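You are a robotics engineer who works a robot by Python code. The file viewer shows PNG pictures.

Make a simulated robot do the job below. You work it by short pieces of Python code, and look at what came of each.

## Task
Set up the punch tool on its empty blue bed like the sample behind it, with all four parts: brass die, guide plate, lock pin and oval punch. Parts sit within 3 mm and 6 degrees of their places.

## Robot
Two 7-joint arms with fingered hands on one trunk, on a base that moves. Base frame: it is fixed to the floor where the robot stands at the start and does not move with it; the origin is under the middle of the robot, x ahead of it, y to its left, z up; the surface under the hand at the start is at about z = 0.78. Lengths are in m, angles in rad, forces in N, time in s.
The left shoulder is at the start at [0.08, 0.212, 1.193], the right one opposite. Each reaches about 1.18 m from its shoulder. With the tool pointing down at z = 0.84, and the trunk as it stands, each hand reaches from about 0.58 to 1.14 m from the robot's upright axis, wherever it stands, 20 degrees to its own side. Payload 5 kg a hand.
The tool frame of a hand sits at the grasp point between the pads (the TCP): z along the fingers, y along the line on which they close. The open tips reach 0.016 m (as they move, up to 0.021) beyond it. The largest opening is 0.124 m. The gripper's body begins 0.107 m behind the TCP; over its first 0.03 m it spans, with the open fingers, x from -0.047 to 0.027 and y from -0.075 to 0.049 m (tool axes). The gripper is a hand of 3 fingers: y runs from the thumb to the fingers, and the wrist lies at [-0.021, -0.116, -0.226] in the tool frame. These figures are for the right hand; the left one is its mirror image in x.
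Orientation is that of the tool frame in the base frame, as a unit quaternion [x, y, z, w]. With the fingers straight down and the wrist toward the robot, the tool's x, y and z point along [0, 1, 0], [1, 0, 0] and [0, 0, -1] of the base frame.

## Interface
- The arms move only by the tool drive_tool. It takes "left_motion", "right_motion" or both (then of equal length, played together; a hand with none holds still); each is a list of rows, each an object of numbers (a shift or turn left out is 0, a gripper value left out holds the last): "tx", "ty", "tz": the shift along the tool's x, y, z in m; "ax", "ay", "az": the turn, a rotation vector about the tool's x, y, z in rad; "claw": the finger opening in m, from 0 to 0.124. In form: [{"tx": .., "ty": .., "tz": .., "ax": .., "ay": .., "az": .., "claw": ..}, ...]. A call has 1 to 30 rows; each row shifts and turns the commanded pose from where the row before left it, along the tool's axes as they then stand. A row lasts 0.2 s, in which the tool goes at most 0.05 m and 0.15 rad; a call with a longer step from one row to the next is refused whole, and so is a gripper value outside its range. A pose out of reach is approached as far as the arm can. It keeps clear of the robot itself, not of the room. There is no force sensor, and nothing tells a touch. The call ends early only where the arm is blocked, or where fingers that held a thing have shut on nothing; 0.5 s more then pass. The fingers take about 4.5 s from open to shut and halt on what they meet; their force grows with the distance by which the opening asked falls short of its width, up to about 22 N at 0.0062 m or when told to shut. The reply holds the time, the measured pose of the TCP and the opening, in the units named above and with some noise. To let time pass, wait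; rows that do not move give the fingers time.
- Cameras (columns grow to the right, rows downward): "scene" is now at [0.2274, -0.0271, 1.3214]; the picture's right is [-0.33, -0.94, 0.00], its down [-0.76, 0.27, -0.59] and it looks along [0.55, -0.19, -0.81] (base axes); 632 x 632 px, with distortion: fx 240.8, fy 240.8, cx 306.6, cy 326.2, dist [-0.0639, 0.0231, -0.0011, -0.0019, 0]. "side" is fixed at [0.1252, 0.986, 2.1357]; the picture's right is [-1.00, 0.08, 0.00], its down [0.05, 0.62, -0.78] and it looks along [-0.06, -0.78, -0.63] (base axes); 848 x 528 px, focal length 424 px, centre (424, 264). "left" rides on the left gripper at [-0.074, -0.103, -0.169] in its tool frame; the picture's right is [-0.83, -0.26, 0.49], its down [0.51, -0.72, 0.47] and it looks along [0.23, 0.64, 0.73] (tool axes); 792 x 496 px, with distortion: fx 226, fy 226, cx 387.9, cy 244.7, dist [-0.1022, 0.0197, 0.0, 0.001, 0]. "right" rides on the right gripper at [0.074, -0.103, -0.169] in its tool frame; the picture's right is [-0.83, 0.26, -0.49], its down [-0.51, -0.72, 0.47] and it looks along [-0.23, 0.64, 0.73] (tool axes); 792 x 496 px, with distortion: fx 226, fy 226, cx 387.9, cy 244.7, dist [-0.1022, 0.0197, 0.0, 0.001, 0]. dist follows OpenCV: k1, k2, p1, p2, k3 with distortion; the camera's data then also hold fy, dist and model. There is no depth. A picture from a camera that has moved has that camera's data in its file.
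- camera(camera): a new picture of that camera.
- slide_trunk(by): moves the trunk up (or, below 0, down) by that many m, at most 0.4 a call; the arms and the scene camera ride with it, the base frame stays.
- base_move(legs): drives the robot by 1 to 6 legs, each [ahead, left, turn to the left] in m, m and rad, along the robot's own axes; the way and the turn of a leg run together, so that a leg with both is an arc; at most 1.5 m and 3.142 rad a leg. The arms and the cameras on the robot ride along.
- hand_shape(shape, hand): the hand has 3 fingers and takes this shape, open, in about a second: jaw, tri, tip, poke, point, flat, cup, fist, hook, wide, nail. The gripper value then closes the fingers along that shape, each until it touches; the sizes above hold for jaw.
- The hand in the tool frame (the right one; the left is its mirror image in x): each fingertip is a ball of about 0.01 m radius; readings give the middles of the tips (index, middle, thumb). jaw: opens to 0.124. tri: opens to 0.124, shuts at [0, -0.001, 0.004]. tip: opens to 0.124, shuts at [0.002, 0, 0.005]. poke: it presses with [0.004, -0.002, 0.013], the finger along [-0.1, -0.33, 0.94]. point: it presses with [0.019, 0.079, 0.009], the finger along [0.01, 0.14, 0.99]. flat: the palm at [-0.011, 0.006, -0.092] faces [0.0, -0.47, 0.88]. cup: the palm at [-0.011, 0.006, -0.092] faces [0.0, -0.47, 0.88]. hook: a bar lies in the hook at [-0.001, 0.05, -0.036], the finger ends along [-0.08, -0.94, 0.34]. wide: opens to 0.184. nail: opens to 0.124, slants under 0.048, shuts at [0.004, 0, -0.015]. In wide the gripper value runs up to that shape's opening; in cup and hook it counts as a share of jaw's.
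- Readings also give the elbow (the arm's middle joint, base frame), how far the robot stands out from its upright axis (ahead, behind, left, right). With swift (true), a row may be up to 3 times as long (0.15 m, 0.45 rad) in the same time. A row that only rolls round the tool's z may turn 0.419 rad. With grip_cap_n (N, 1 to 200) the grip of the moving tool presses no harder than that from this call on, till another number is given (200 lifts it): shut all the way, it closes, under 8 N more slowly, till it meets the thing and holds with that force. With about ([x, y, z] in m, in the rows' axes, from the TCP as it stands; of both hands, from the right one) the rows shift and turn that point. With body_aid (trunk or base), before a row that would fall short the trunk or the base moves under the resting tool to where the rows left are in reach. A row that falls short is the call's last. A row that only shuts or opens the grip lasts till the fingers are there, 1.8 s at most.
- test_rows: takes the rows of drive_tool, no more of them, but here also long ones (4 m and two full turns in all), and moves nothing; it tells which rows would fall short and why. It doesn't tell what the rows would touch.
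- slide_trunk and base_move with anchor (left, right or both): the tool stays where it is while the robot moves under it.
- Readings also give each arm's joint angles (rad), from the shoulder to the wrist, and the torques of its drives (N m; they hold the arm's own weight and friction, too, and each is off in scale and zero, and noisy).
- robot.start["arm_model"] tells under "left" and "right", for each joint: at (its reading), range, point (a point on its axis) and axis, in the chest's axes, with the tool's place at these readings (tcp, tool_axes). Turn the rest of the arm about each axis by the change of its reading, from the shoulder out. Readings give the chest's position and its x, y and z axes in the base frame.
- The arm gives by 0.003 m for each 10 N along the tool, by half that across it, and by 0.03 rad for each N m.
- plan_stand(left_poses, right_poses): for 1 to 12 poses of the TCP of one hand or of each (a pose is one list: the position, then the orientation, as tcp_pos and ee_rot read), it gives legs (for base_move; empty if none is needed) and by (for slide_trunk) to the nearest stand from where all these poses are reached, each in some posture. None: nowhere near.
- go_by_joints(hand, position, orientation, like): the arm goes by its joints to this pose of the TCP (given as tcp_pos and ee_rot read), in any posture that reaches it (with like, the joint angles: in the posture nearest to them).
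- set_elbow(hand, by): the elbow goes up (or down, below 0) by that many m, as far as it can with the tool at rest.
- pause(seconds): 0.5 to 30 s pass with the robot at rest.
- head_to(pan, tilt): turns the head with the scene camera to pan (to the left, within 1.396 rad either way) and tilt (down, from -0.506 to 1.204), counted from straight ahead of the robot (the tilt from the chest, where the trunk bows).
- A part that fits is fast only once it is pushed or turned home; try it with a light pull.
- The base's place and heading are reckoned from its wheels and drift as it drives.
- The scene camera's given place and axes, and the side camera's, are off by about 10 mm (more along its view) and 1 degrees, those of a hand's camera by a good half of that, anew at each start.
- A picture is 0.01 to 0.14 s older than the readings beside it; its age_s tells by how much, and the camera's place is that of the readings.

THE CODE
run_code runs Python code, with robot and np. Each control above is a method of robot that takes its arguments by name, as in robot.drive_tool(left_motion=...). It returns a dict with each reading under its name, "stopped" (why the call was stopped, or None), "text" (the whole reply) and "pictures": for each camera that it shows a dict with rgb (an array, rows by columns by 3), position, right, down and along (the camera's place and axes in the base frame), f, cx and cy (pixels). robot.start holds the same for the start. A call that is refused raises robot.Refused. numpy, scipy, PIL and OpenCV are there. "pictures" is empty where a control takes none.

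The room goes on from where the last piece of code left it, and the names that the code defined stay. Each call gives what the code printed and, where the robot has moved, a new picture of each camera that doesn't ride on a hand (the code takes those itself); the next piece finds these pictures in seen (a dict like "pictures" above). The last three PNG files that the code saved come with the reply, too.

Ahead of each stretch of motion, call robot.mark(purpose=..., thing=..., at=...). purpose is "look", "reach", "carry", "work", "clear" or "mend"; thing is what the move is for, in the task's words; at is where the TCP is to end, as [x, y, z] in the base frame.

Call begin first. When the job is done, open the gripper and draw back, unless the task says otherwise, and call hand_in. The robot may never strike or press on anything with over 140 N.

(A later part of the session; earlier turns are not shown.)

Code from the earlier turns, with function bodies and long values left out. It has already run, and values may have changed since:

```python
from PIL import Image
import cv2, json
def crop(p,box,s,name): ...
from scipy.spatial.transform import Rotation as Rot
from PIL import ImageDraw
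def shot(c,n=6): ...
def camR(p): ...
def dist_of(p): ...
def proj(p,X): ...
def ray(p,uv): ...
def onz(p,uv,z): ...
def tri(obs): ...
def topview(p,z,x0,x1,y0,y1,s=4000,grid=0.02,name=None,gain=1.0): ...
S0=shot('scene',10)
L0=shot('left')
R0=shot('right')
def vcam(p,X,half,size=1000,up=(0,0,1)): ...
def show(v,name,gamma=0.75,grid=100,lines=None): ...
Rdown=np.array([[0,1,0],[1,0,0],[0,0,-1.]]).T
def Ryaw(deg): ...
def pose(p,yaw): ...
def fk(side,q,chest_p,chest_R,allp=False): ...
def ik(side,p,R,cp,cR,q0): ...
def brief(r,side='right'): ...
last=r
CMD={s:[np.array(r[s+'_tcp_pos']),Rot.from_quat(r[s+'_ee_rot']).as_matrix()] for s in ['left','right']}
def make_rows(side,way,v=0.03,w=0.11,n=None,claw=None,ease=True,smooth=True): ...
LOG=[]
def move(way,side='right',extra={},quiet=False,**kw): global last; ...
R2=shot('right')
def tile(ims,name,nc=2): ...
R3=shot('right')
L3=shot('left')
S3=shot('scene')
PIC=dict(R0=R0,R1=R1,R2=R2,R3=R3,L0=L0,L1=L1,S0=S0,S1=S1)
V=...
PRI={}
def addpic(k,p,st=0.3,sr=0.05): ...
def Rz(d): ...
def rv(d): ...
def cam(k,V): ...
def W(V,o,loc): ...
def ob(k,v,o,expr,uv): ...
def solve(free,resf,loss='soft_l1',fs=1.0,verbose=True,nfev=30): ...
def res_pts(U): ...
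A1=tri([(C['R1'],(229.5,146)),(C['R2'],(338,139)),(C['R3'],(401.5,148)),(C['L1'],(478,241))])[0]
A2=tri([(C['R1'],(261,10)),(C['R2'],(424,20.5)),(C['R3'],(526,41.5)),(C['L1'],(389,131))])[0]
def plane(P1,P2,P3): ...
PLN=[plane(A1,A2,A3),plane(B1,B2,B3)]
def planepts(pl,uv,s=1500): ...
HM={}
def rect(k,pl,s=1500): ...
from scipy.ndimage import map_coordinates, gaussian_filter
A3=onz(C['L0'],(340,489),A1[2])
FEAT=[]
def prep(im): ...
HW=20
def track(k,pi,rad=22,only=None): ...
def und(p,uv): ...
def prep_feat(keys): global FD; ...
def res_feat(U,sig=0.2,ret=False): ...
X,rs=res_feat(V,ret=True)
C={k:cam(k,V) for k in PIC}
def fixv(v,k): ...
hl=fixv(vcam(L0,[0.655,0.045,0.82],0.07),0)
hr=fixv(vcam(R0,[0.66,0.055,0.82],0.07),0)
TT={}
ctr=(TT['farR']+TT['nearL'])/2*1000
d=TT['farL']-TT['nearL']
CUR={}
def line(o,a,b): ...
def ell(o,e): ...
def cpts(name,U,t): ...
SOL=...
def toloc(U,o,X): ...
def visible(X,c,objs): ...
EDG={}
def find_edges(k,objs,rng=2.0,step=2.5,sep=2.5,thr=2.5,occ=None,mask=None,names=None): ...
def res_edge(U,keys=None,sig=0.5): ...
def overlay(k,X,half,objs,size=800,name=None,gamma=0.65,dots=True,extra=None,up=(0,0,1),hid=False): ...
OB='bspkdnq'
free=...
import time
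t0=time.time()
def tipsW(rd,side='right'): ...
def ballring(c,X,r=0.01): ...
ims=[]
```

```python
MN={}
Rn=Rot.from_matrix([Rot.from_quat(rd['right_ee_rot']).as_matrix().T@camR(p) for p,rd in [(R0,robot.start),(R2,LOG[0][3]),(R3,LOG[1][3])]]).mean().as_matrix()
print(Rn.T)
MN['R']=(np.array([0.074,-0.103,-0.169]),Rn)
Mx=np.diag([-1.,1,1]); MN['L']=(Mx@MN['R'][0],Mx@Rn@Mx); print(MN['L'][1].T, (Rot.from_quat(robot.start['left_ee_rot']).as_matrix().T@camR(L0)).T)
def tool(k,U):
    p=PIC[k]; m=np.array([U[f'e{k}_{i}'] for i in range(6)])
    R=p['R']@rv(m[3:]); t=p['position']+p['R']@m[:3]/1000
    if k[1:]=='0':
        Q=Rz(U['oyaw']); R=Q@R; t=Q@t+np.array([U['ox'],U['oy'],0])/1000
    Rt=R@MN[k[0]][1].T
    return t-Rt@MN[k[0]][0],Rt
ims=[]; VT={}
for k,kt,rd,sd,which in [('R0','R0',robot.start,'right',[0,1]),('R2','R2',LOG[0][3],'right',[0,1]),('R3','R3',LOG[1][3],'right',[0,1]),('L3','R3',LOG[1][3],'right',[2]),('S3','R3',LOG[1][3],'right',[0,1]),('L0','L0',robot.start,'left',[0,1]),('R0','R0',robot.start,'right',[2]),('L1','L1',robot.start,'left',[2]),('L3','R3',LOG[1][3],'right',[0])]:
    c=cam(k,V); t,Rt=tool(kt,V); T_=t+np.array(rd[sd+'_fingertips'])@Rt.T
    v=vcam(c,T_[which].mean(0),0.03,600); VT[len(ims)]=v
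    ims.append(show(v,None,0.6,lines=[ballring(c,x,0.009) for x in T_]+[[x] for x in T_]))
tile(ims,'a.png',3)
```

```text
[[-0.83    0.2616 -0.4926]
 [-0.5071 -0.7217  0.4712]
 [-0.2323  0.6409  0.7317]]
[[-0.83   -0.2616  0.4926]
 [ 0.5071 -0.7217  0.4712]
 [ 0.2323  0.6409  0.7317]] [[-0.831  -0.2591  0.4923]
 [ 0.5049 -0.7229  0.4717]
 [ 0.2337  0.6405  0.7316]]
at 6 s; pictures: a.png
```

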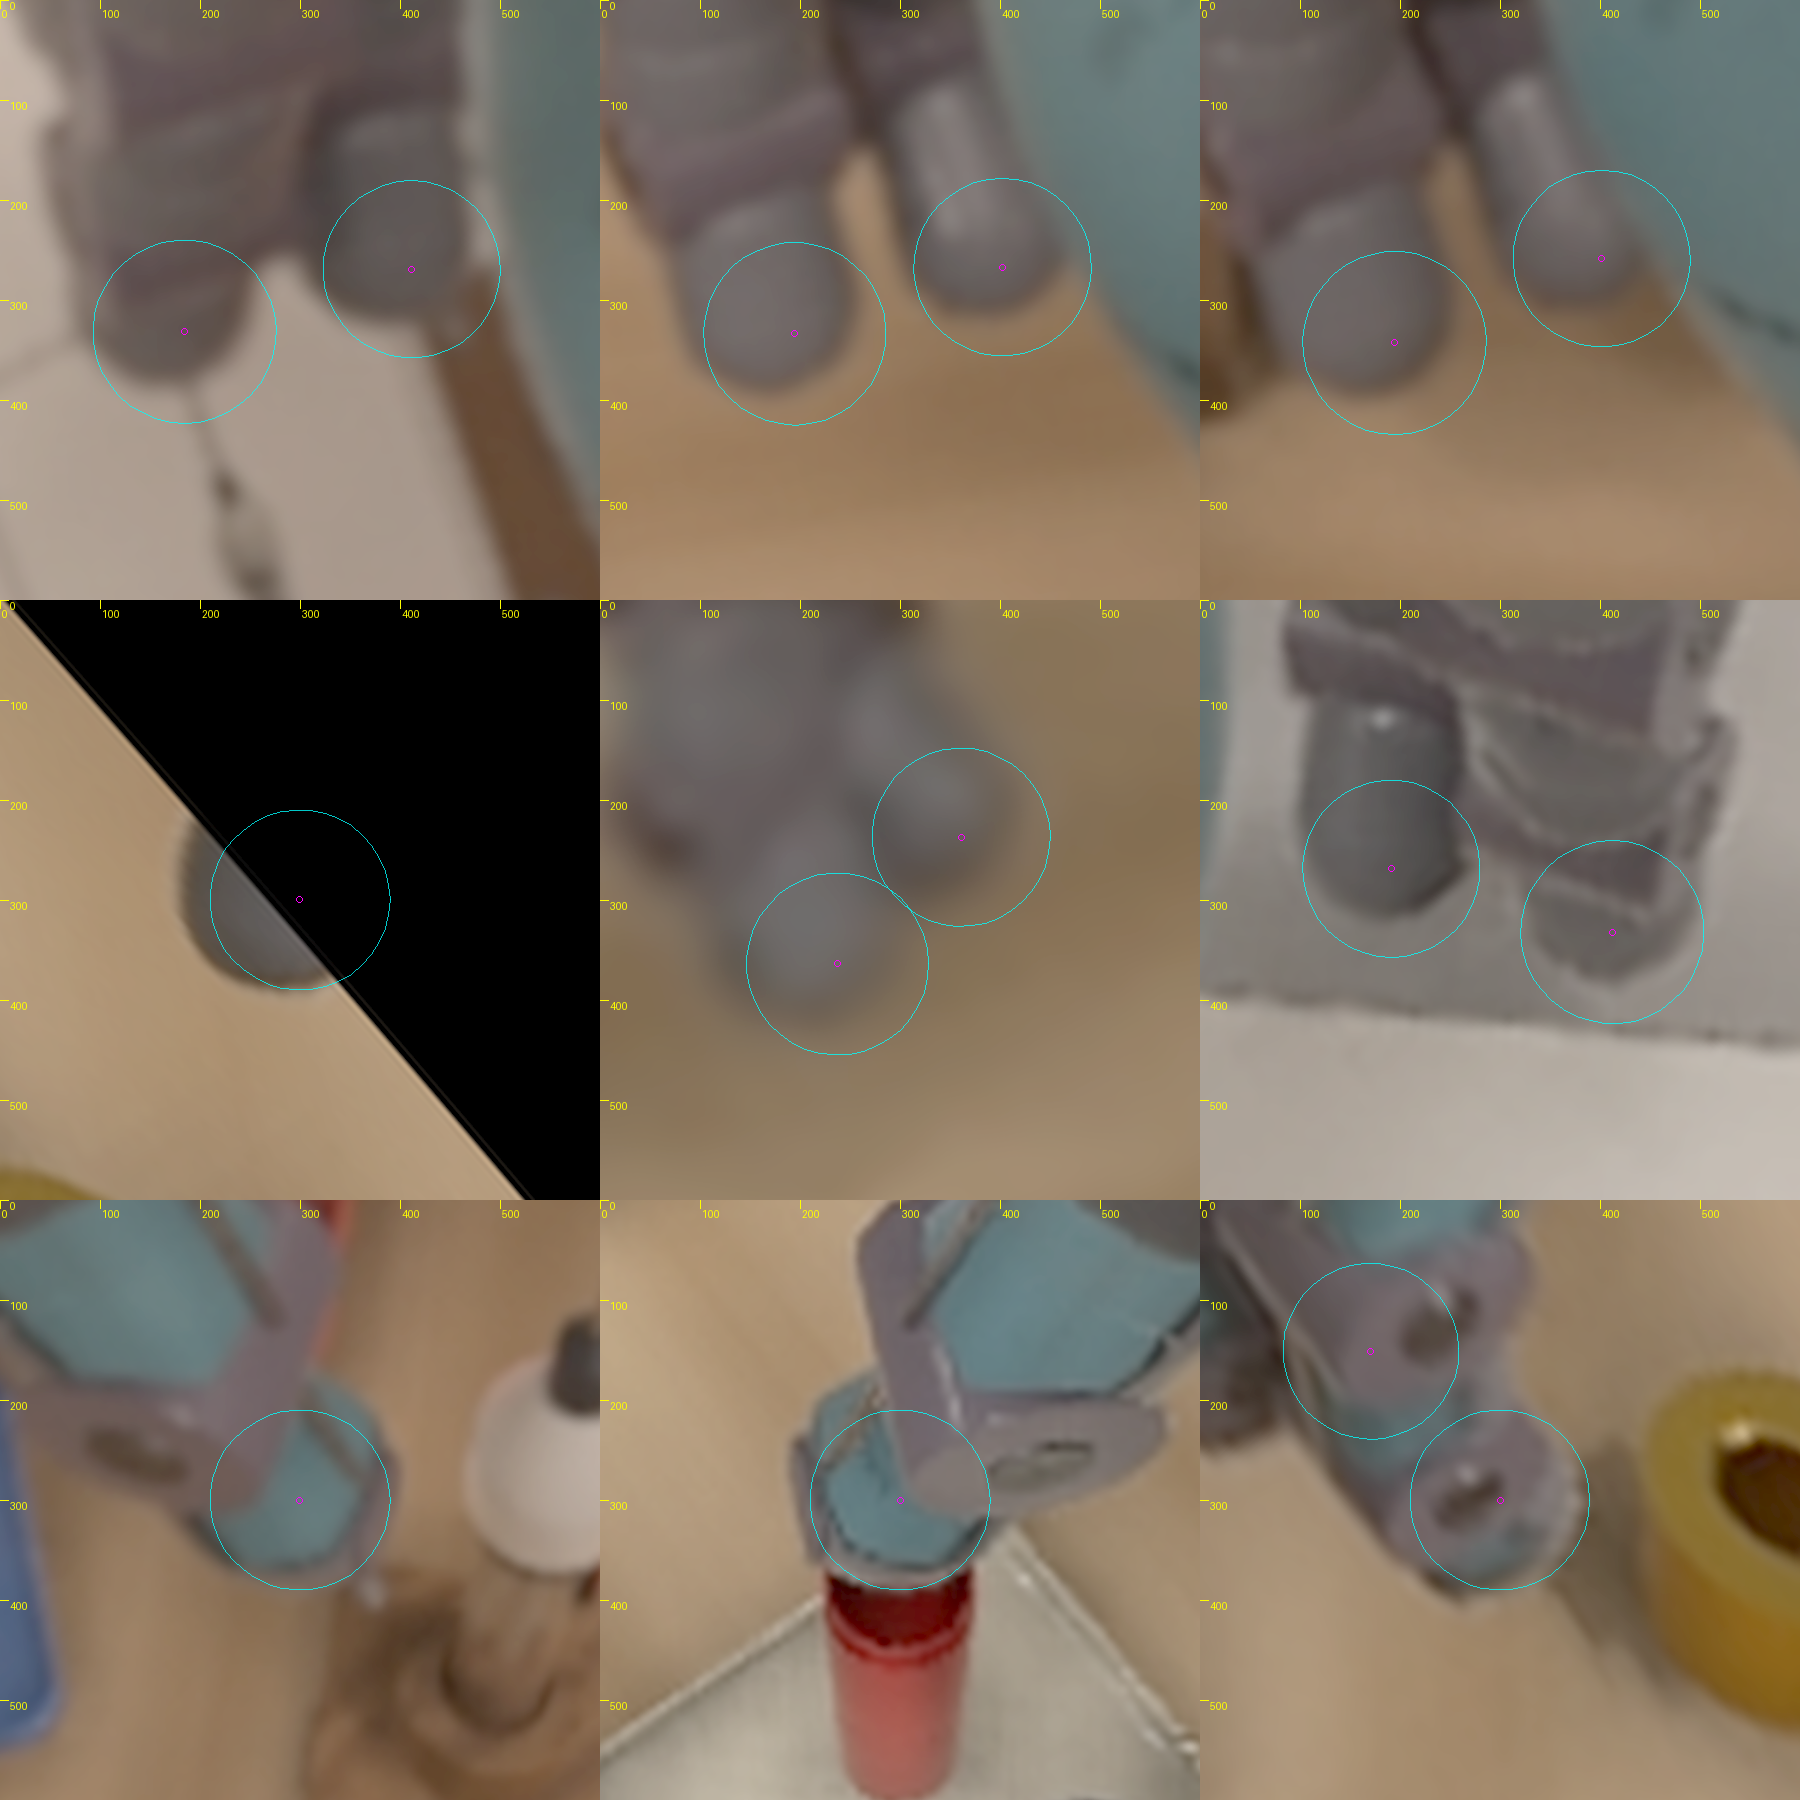

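```python
TOB=[]
def tob(i,k,kt,rd,sd,j,uv): TOB.append((k,kt,np.array(rd[sd+'_fingertips'][j]),j,fixv(VT[i],0)(uv)))
st=robot.start
tob(0,'R0','R0',st,'right',0,(162,302)); tob(0,'R0','R0',st,'right',1,(383,239)); tob(6,'R0','R0',st,'right',2,(288,275))
tob(1,'R2','R2',LOG[0][3],'right',0,(173,310)); tob(1,'R2','R2',LOG[0][3],'right',1,(384,237))
tob(2,'R3','R3',LOG[1][3],'right',0,(167,314)); tob(2,'R3','R3',LOG[1][3],'right',1,(372,229))
tob(3,'L3','R3',LOG[1][3],'right',2,(283,288)); tob(4,'S3','R3',LOG[1][3],'right',0,(203,335)); tob(4,'S3','R3',LOG[1][3],'right',1,(330,212))
tob(5,'L0','L0',st,'left',0,(412,300)); tob(5,'L0','L0',st,'left',1,(186,238)); tob(7,'L1','L1',st,'left',2,(297,283))
V.update(fy=0,fz=0,ty=0,tz=0); PRI.update(fy=(0,1),fz=(0,1),ty=(0,1),tz=(0,1))
def res_tip(U):
    out=[]
    for k,kt,x,j,uv in TOB:
        t,Rt=tool(kt,U); x=x+np.array([0,U['ty'],U['tz']] if j==2 else [0,U['fy'],U['fz']])/1000
        out.append((proj(cam(k,U),t+Rt@x)-uv)/(1.5 if k=='L3' else 0.5))
    return np.concatenate(out)
for k in PIC:
    for i in range(6): PRI[f'e{k}_{i}']=(0,0.45 if i<3 else 0.1)
for k in ['L3','S3']: print(track(k,0),track(k,1),find_edges(k,'bskdnq',1.2))
prep_feat(list(PIC))
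free=[k for k in free if k[0]!='e']+[k for k in V if k[0]=='e']+['fy','fz','ty','tz']
allres=lambda U:np.r_[res_pts(U),res_feat(U,0.12),res_edge(U),res_tip(U)]
s=solve(free,allres,fs=1.5,nfev=12)
for k in PIC: print(k,np.median(abs(res_edge(V,[k],1)))*1.48,np.round([V[f'e{k}_{i}'] for i in range(6)],2))
print(res_tip(V))
def rpy(R): return Rot.from_matrix(R@Rdown.T).as_euler('xyz',degrees=True)
for k,l in [('R2',LOG[0]),('R3',LOG[1])]:
    t,Rt=tool(k,V); print(k,(t-l[1])*1000,rpy(Rt),rpy(l[2]))
def ring(o,u,v,w,a,b,U=None):
    t=np.linspace(0,2*np.pi,60); return W(U or V,o,np.stack([u+a*np.cos(t),v+b*np.sin(t),w+0*t],1))
ex=[ring('b',114.2,0,20,15,20),ring('b',82.3,0,20,5,5)]
tile([overlay(k,W(V,'b',[105,0,20]),0.035,'b',700,gamma=0.5,dots=False,extra=ex) for k in ['R2','R3','L1','R0']],'a.png')
```

```text
38 41 772
74 29 141
rms 0.4813184374616619 7331
zt 784.44±1.14; bx 407.89±0.56; by 23.25±0.41; byaw 17.08±0.08; sx 729.77±0.69; sy 59.67±0.41; syaw 17.09±0.09; L 149.19±0.20; Wo 54.76±0.07; Wi 35.85±0.05; hf 19.92±0.12; hl 34.16±0.12; hw 40.34±0.11; ht 50.36±0.12; ul 74.66±0.17; up 114.07±0.41; uh 82.04±0.31; px 395.44±0.63; py -129.85±0.49; pyaw -0.94±0.09; PL 96.11±0.16; PW 43.56±0.07; pt 6.98±0.25; po 70.67±0.13; ph 38.95±0.11; oa 9.84±0.12; ob 5.98±0.09; rp 4.90±0.07; h0 4.53±0.08; h1 16.50±0.07; hW 19.65±0.08; hh 28.89±0.33; dx 569.31±0.63; dy -79.42±0.39; dyaw 48.46±0.91; da 18.68±0.11; db 13.77±0.08; dh 21.07±0.19; kx 650.96±0.64; ky 47.05±0.36; kyaw 29.21±0.10; kL 54.78±0.09; kW 29.94±0.05; kH 37.43±0.13; nx 628.78±0.63; ny 34.90±0.36; nz 56.37±0.23; nr 6.98±0.06; qx 670.08±0.65; qy 58.00±0.37; qz 68.34±0.22; qr 10.87±0.08; cr 12.42±0.12; ox 0.72±0.46; oy 1.38±0.62; oyaw 0.10±0.05; mR0 1.02±0.57; mR1 6.23±0.59; mR2 0.35±0.83; mR3 0.48±0.06; mR4 -0.24±0.07;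 mR5 -0.31±0.07; mL0 -0.73±0.50; mL1 -1.32±0.60; mL2 6.43±0.90; mL3 -0.34±0.06; mL4 0.41±0.07; mL5 0.19±0.08; mS0 2.68±0.92; mS1 -7.06±0.91; mS2 -7.10±0.97; mS3 -0.80±0.07; mS4 -0.46±0.08; mS5 -0.10±0.08; fy 1.77±0.65; fz 0.04±0.82; ty 0.13±0.55; tz -0.15±0.82
R0 0.177182170123687 [-0.1   0.23 -0.14  0.04 -0.13  0.03]
R1 0.21132804512577272 [ 0.31 -0.01  0.27 -0.01 -0.01 -0.03]
R2 0.16435622275728584 [-0.01 -0.47  0.37  0.06 -0.01 -0.03]
R3 0.17726793789755232 [-0.59  0.08 -0.37 -0.01  0.04 -0.01]
L0 0.15293659496416437 [-0.12 -0.17  0.22  0.04  0.02 -0.05]
L1 0.15795427745144025 [-0.03 -0.07 -0.16  0.02 -0.01  0.03]
S0 0.16843748338053663 [ 0.03  0.02  0.06 -0.01 -0.01 -0.  ]
S1 0.1543554951814355 [ 0.01  0.09 -0.19  0.01  0.    0.01]
L3 0.16458517405182488 [ 0.07 -0.12 -0.04  0.01 -0.02  0.04]
S3 0.14126235278985763 [-0.04 -0.12  0.12 -0.    0.   -0.  ]
[ 0.209   0.0242  0.727   0.9359 -4.293  -0.5263  0.8672 -0.8356 -0.5149 -0.5147  0.7496  0.6017  0.8095  1.1148  0.6917  0.388   0.3503  0.586   0.0908
  0.3843 -0.1987  0.916   0.4159  0.253   0.0296  0.026 ]
R2 [0.5175 2.2046 1.7729] [ 0.2353  0.0385 28.0978] [ 0.  0. 28.]
R3 [0.9579 2.4883 1.8288] [ 0.0796 -0.1601 48.9912] [ 0.  0. 49.]
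at 6 s; pictures: a.png
```

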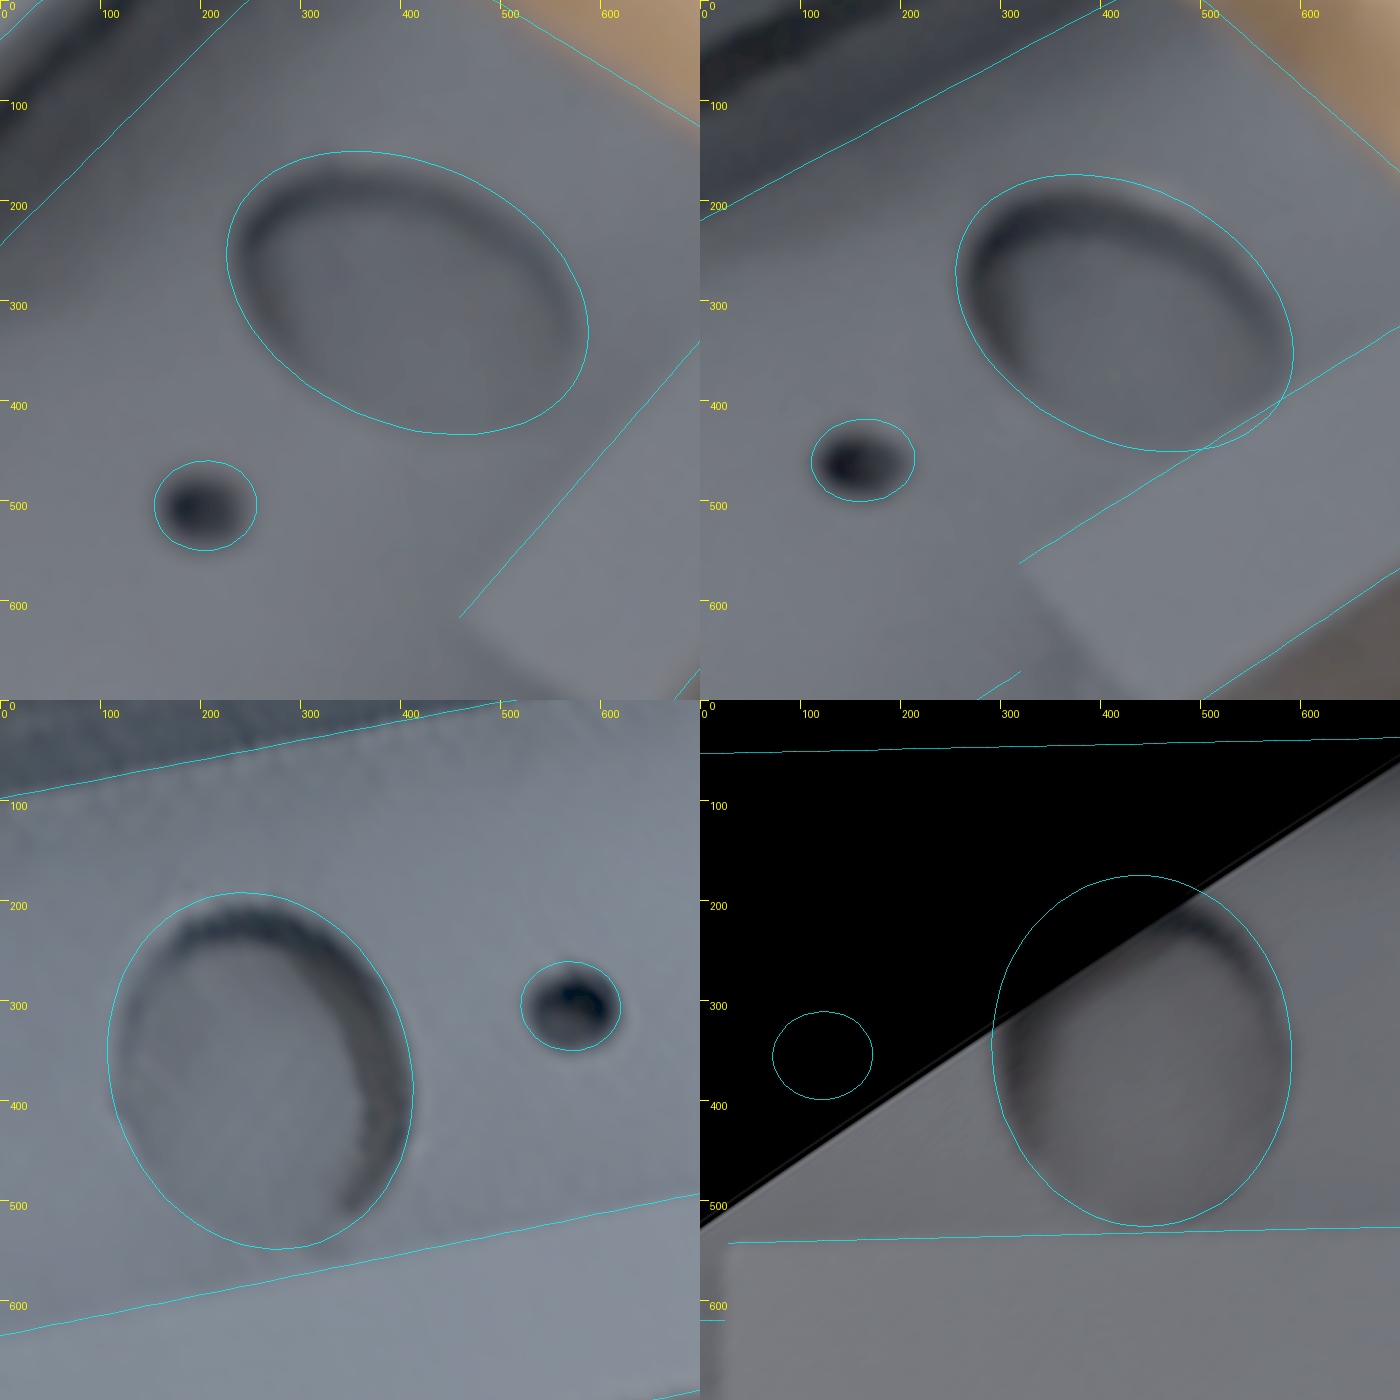

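```python
OFF=np.array([0.9,2.4,1.8])/1000
tgt=W(V,'d',[0,3,16.5+4.5])
print(tgt,tgt-OFF)
r=move([(tgt-OFF,48.5)],claw=0.042,v=0.015)
R4=shot('right'); L4=shot('left')
def locate(k,p,objs,mask=None,verbose=True):
    addpic(k,p,0.45,0.1); track(k,0); track(k,1)
    FF=[(F,x) for F,x in FX if k in F[3]]
    Xf=np.array([x for F,x in FF]); uf=np.array([F[3][k] for F,x in FF])
    def rf(U):
        a=res_edge(U,[k]) if EDG[k] else np.zeros(0)
        return np.r_[a,((proj(cam(k,U),Xf)-uf)/0.12).ravel()] if len(FF) else a
    fr=[f'e{k}_{i}' for i in range(6)]
    for rng in (2.0,1.0):
        n=find_edges(k,objs,rng,mask=mask); solve(fr,rf,fs=1.5,verbose=False)
    if verbose: print(k,'feat',len(FF),'edges',n,'e',np.round([V[x] for x in fr],2),'res',np.median(abs(rf(V))).round(2))
    if k[0]=='R':
        t,Rt=tool(k,V); p['cmd']=(CMD['right'][0].copy(),CMD['right'][1].copy()); p['rd']={a:b for a,b in last.items() if a!='pictures'}
        print(' true tcp',t*1000,'rpy',rpy(Rt),'true-cmd',(t-CMD['right'][0])*1000)
X,rs=res_feat(V,ret=True); FX=list(zip(FD['FF'],X))
locate('R4',R4,'bp'); locate('L4',L4,'bsk')
tile([overlay(k,W(V,'d',[0,0,20]),0.045,'d',800,dots=False) for k in ['R4','L4']],'a.png')
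```

```text
[ 0.5671 -0.0774  0.8054] [ 0.5662 -0.0798  0.8036]
stopped None t 7.1
right pos [0.5674, -0.0793, 0.8034] rpy [ 0.15 -0.07 48.31] w 0.0418
 tips [[0.0082, 0.0295, 0.0048], [-0.0162, 0.0307, 0.0053], [-0.0005, -0.0314, 0.0043]]
 q [1.262, 0.635, -0.686, 1.691, 1.054, -1.244, -0.188]
 tau [39.32, 10.9, 14.64, 8.91, 0.51, 1.01, 0.15]
 elbow [0.1507, -0.4168, 0.9127] chest [-0.1543, 0.0587, 1.2024] base [-0.2161, 0.0596, 0.003]
 rows 4 meas-cmd mm [ 1.2  0.5 -0.2] deg [ 0.15  0.07 -0.19]
R4 feat 25 edges 246 e [-0.85  0.33 -0.18  0.33  0.07 -0.07] res 0.42
 true tcp [568.2665 -78.0663 803.995 ] rpy [ 0.1113 -0.3762 48.4639] true-cmd [2.1061 1.7663 0.3577]
L4 feat 80 edges 697 e [ 0.12 -0.07 -0.12  0.02 -0.02  0.03] res 0.2
at 7 s; pictures: scene, side, a.png
```

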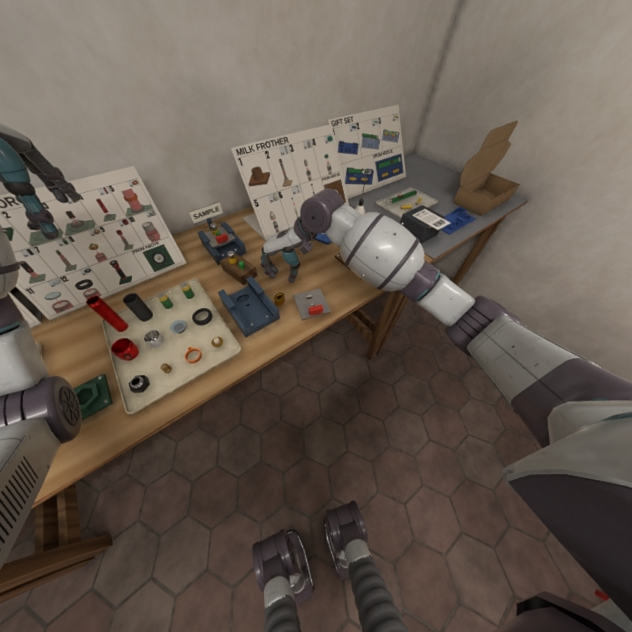

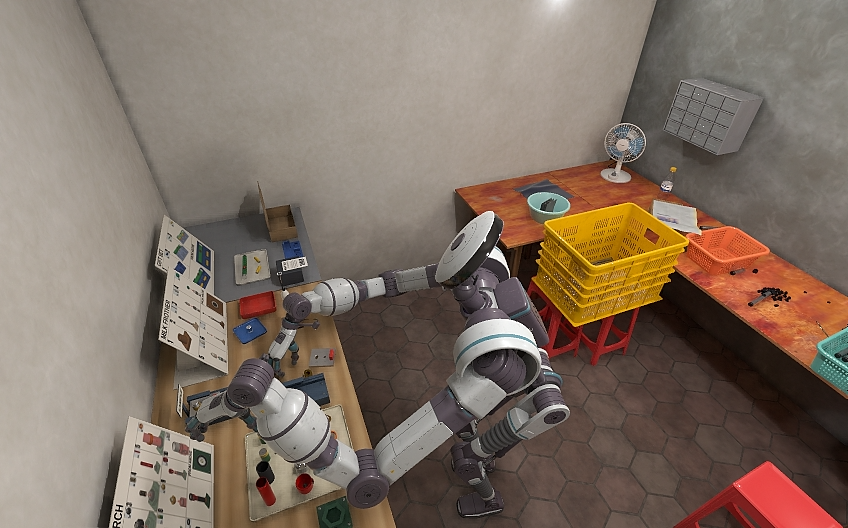

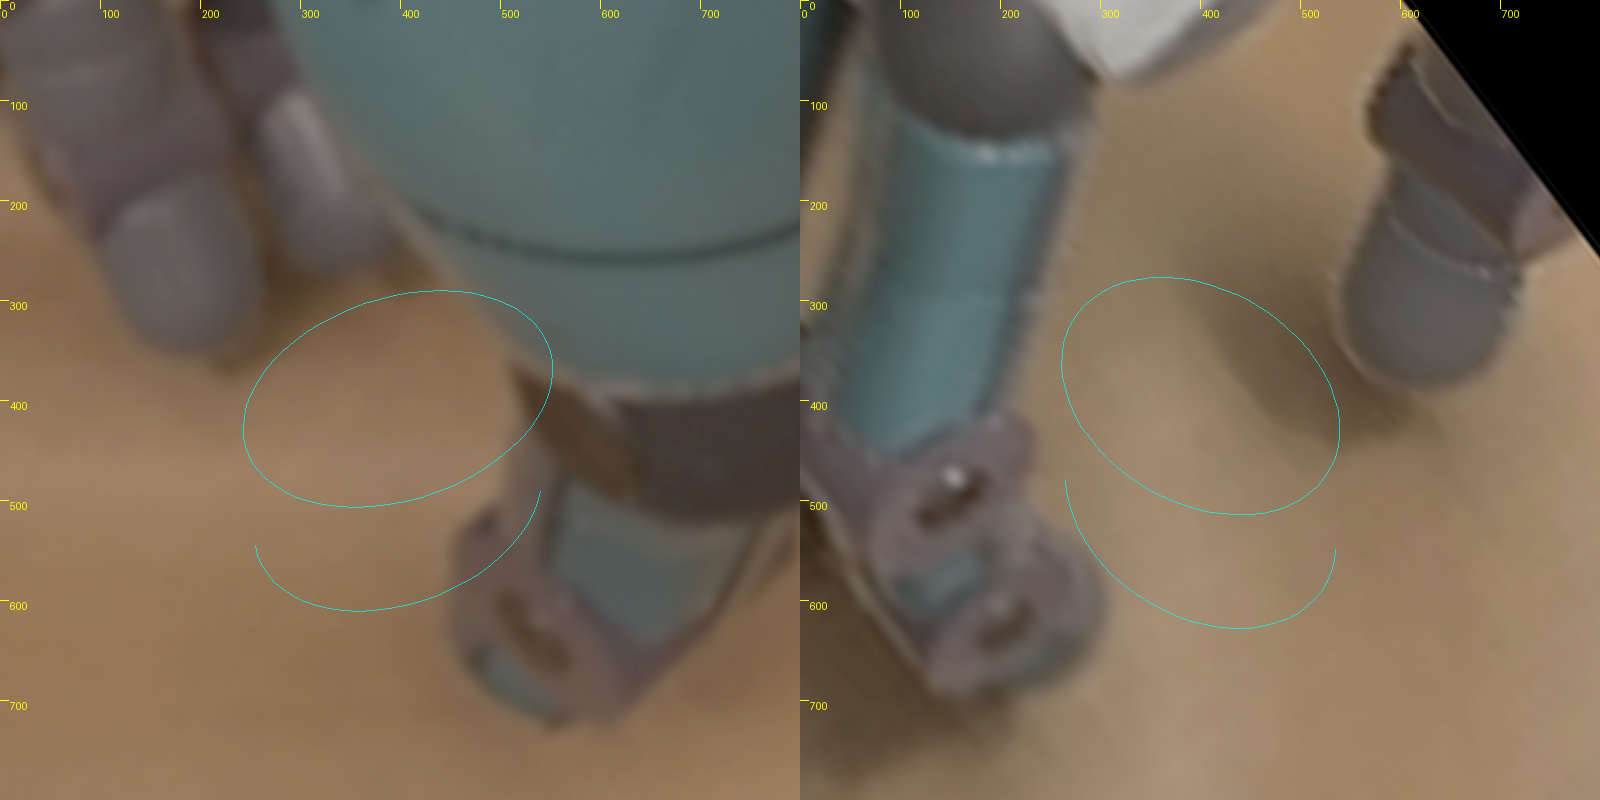

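```python
crop(R4,(0,0,792,496),2,'b.png'); crop(L4,(0,0,792,496),2,'c.png')
print(last['text'])
```

```text
time_s: 7.1
left_tcp_pos: [0.589, 0.345, 1.0879]
left_ee_rot: [0.707, 0.707, 0.0, 0.0]
left_gripper_width: 0.1234
left_shape: jaw
left_fingertips: [[-0.0084, 0.0709, 0.0043], [0.016, 0.0714, 0.0053], [-0.0005, -0.073, 0.0012]]
left_joint angles: [1.438, 0.344, -0.103, 1.794, 0.396, -2.004, 0.187]
left_joint torques: [44.55, 5.36, 5.94, 8.77, -0.03, 0.93, 0.18]
left_elbow: [0.2393, 0.4284, 0.9424]
right_tcp_pos: [0.5674, -0.0793, 0.8034]
right_ee_rot: [0.356, 0.935, 0.001, -0.001]
right_gripper_width: 0.0418
right_shape: jaw
right_fingertips: [[0.0082, 0.0295, 0.0048], [-0.0162, 0.0307, 0.0053], [-0.0005, -0.0314, 0.0043]]
right_joint angles: [1.262, 0.635, -0.686, 1.691, 1.054, -1.244, -0.188]
right_joint torques: [39.32, 10.9, 14.64, 8.91, 0.51, 1.01, 0.15]
right_elbow: [0.1507, -0.4168, 0.9127]
right joints allow a turn about the tool's z of: [1.745, -2.967]
trunk travel left (down, up): [-0.388, 0.175]
robot x, y, heading: [-0.2161, 0.0596, 0.003]
stands out: [0.904, 0.275, 0.447, 0.574]
chest position: [-0.1543, 0.0587, 1.2024]
chest axes: [[0.8615, 0.0017, -0.5077], [-0.0019, 1.0, 0.0], [0.5077, 0.001, 0.8615]]
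head pan, tilt: [-0.337, 0.942]
at 7 s; pictures: b.png, c.png
```

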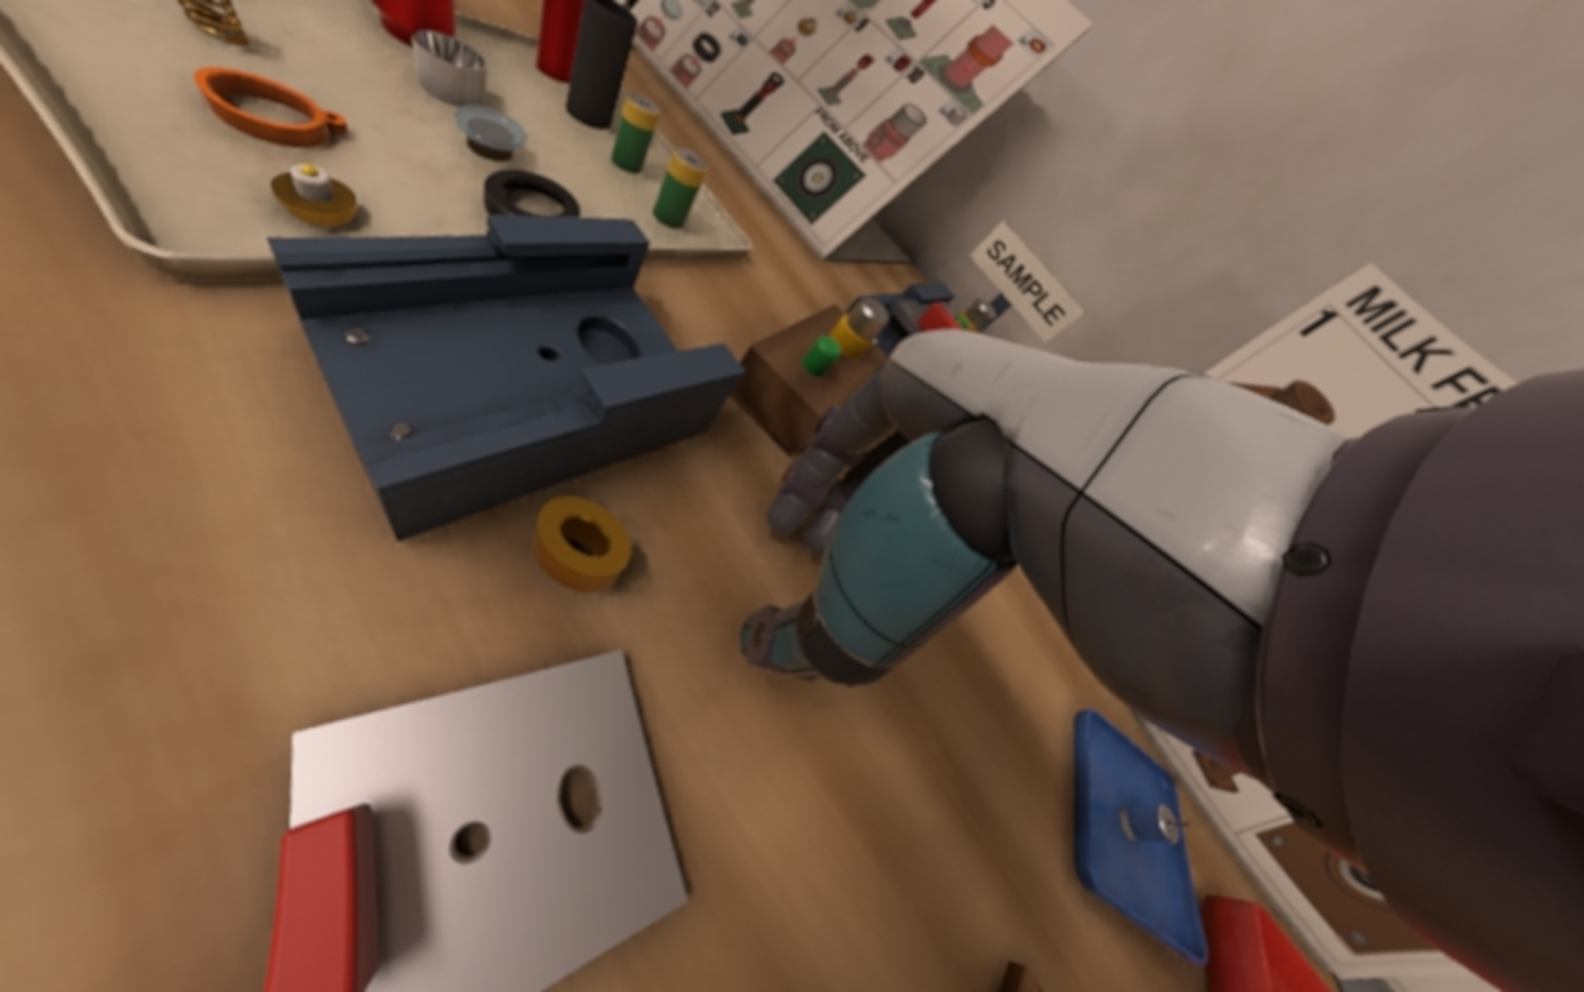

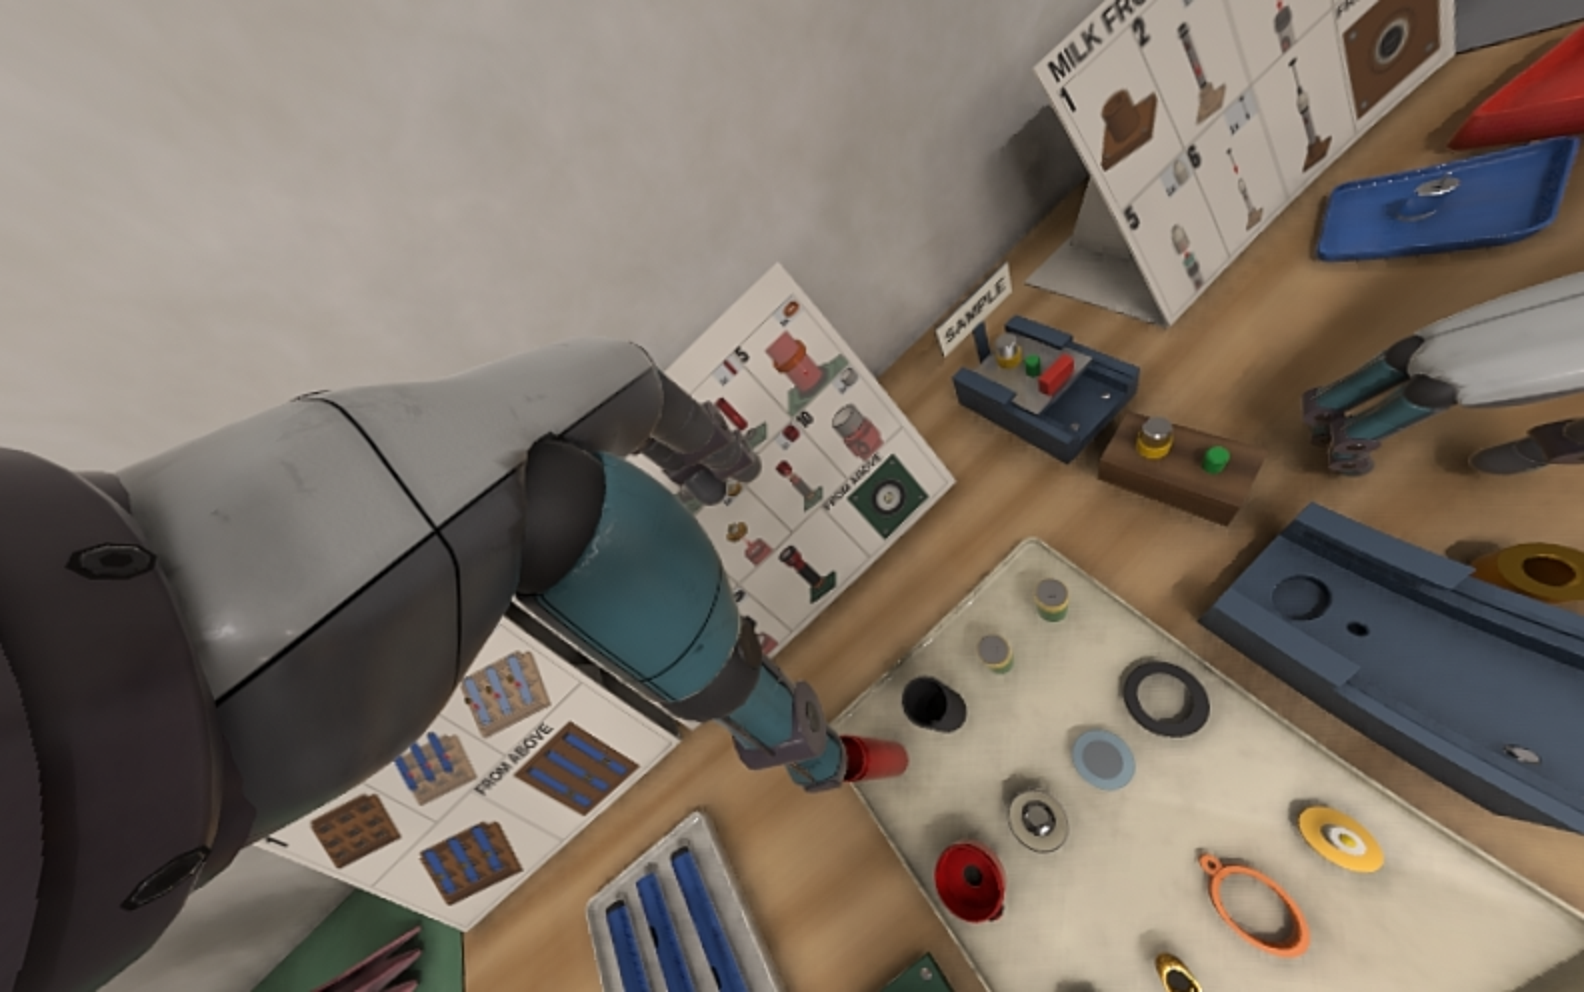

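```python
DIE0={k:V[k] for k in ['dx','dy','dyaw']}
c4=cam('R4',V); x=onz(c4,(292,268),(V['zt']+21)/1000)*1000; print(x)
for k in EDG: EDG[k]=[e for e in EDG[k] if not e[0].startswith('d:')]
V.update(dx=x[0],dy=x[1],dyaw=60)
ims=[topview(cam(k,V),(V['zt']+21)/1000,x[0]/1000-0.03,x[0]/1000+0.03,x[1]/1000-0.03,x[1]/1000+0.03,12000,0.01,None,1.6) for k in ['R4','L4']]
x=np.array([DIE0['dx'],DIE0['dy']])
ims+=[topview(cam(k,V),(V['zt']+21)/1000,x[0]/1000-0.03,x[0]/1000+0.03,x[1]/1000-0.03,x[1]/1000+0.03,12000,0.01,None,1.6) for k in ['R3','L3']]
tile(ims,'a.png')
```

```text
[485.2489 -46.9898 805.4373]
at 7 s; pictures: a.png
```

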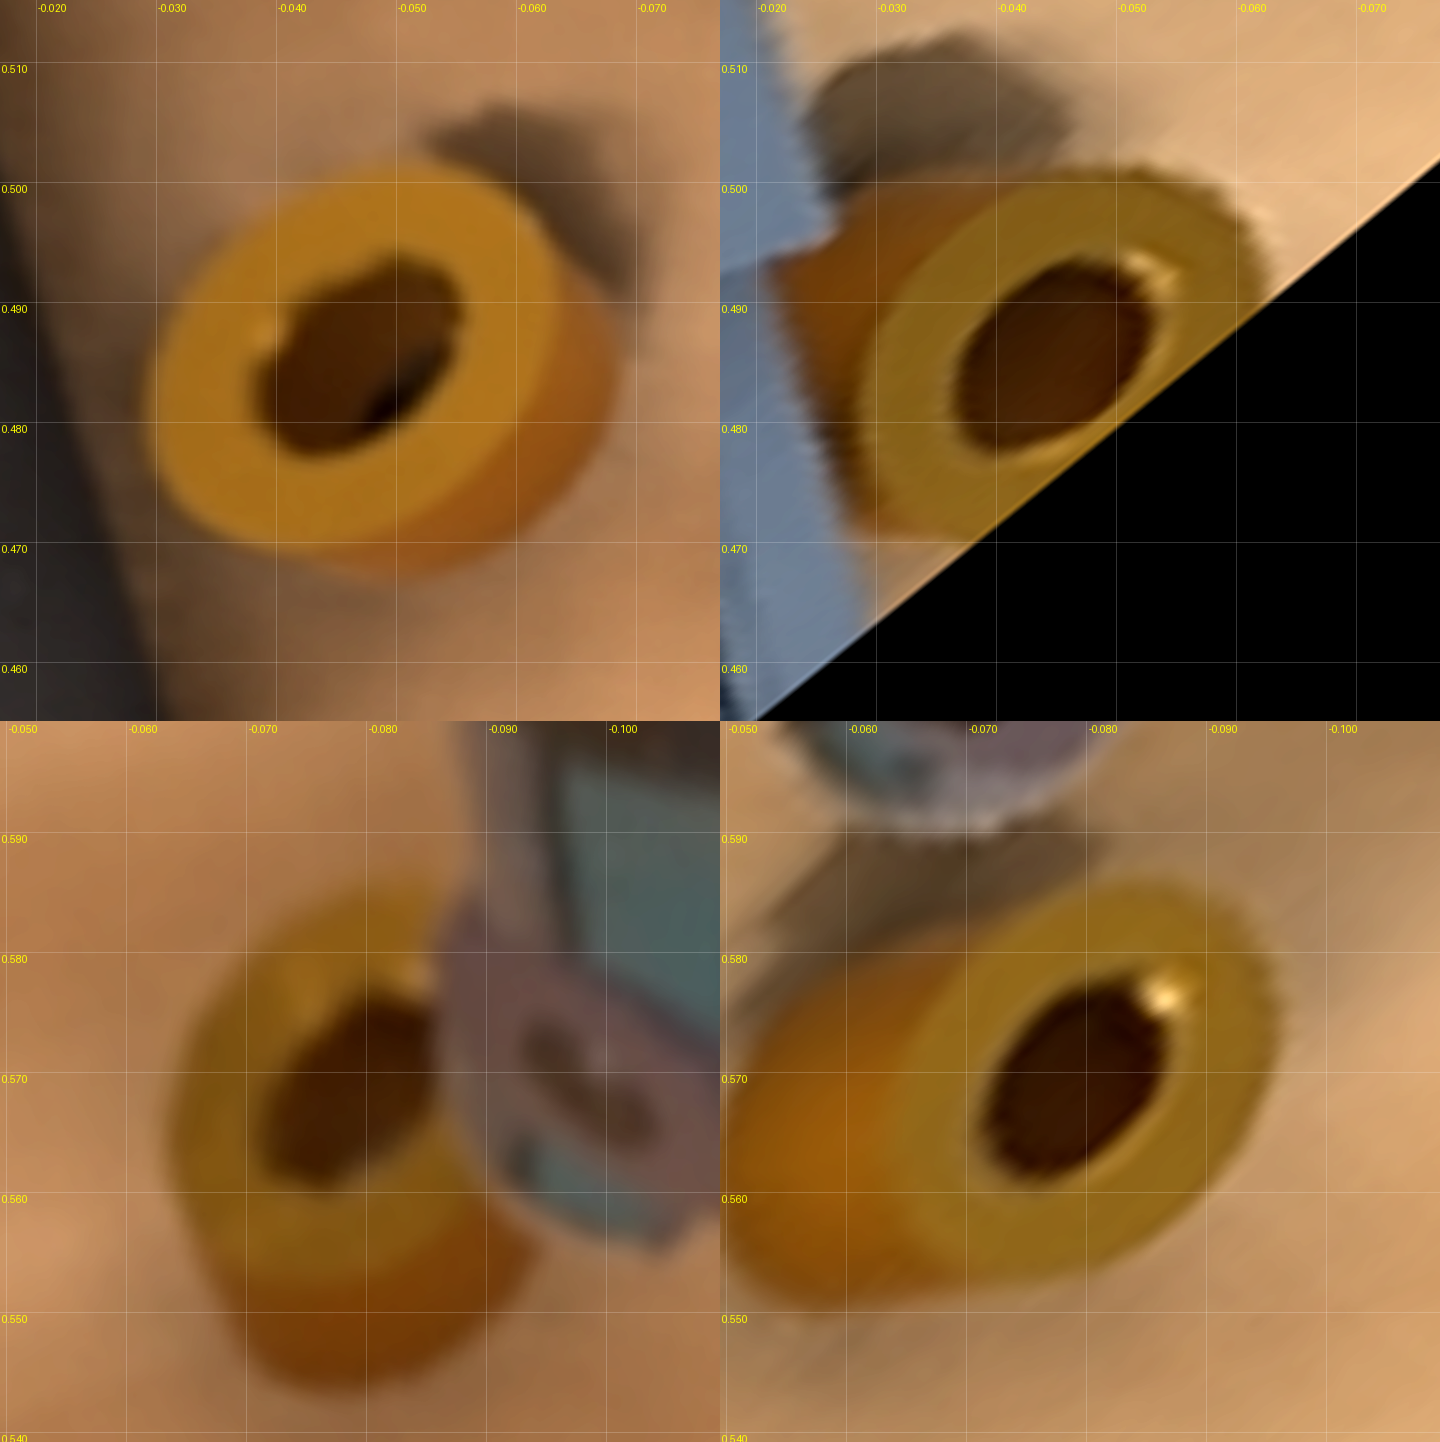

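```python
for rng in (3,1.2):
    V['dyaw']=38 if rng==3 else V['dyaw']
    for k in ['R4','L4']: find_edges(k,'d',rng,occ='bd')
    solve(['dx','dy','dyaw'],lambda U:res_edge(U,['R4','L4']))
print(toloc(V,'b',W(V,'d',[0,0,0])))
find_edges('R4','bp',1.0); find_edges('L4','bsk',1.0)
def planeview(c,O,e1,e2,a0,a1,b0,b1,s=5000,grid=0.01,gamma=0.6,marks=[]):
    A,B=np.meshgrid(np.arange(a0,a1,1/s),np.arange(b0,b1,1/s))
    uv=proj(c,O+A[...,None]*e1+B[...,None]*e2).astype(np.float32)
    im=cv2.remap(c['rgb'],uv[...,0],uv[...,1],cv2.INTER_CUBIC); im=Image.fromarray((255*(im/255.)**gamma).astype(np.uint8)); d=ImageDraw.Draw(im,'RGBA')
    for a in np.arange(np.ceil(a0/grid)*grid,a1,grid): d.line([((a-a0)*s,0),((a-a0)*s,im.height)],fill=(255,255,255,50)); d.text(((a-a0)*s+2,0),'%.0f'%(a*1000),fill=(255,255,0,255))
    for b in np.arange(np.ceil(b0/grid)*grid,b1,grid): d.line([(0,(b-b0)*s),(im.width,(b-b0)*s)],fill=(255,255,255,50)); d.text((0,(b-b0)*s),'%.0f'%(b*1000),fill=(255,255,0,255))
    return im
t,Rt=tool('R4',V); S4=shot('scene',10); addpic('S4',S4)
tile([planeview(cam('L4',V),t+Rt[:,0]*0.02,Rt[:,1],Rt[:,2],-0.07,0.11,-0.11,0.04),planeview(cam('R4',V),t+Rt[:,0]*0.02,Rt[:,1],Rt[:,2],-0.07,0.11,-0.11,0.04),
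 planeview(cam('L4',V),t+Rt[:,1]*0.05,Rt[:,0],Rt[:,2],-0.09,0.09,-0.11,0.04),planeview(cam('S4',V),t+Rt[:,0]*0.02,Rt[:,1],Rt[:,2],-0.07,0.11,-0.11,0.04)],'a.png')
for k in ['L4','R4','S4']: print(k,Rt.T@(cam(k,V)['position']-t))
```

```text
rms 0.7147355680635133 113
dx 485.60±0.07; dy -46.15±0.08; dyaw 38.65±0.84
rms 0.6620258251190493 114
dx 485.61±0.07; dy -46.12±0.08; dyaw 38.83±0.86
[ 53.9224 -89.1368   0.    ]
L4 [ 0.2921  0.2142 -0.4465]
R4 [ 0.0699 -0.107  -0.1663]
S4 [ 0.4904 -0.2864 -0.5272]
at 7 s; pictures: a.png
```

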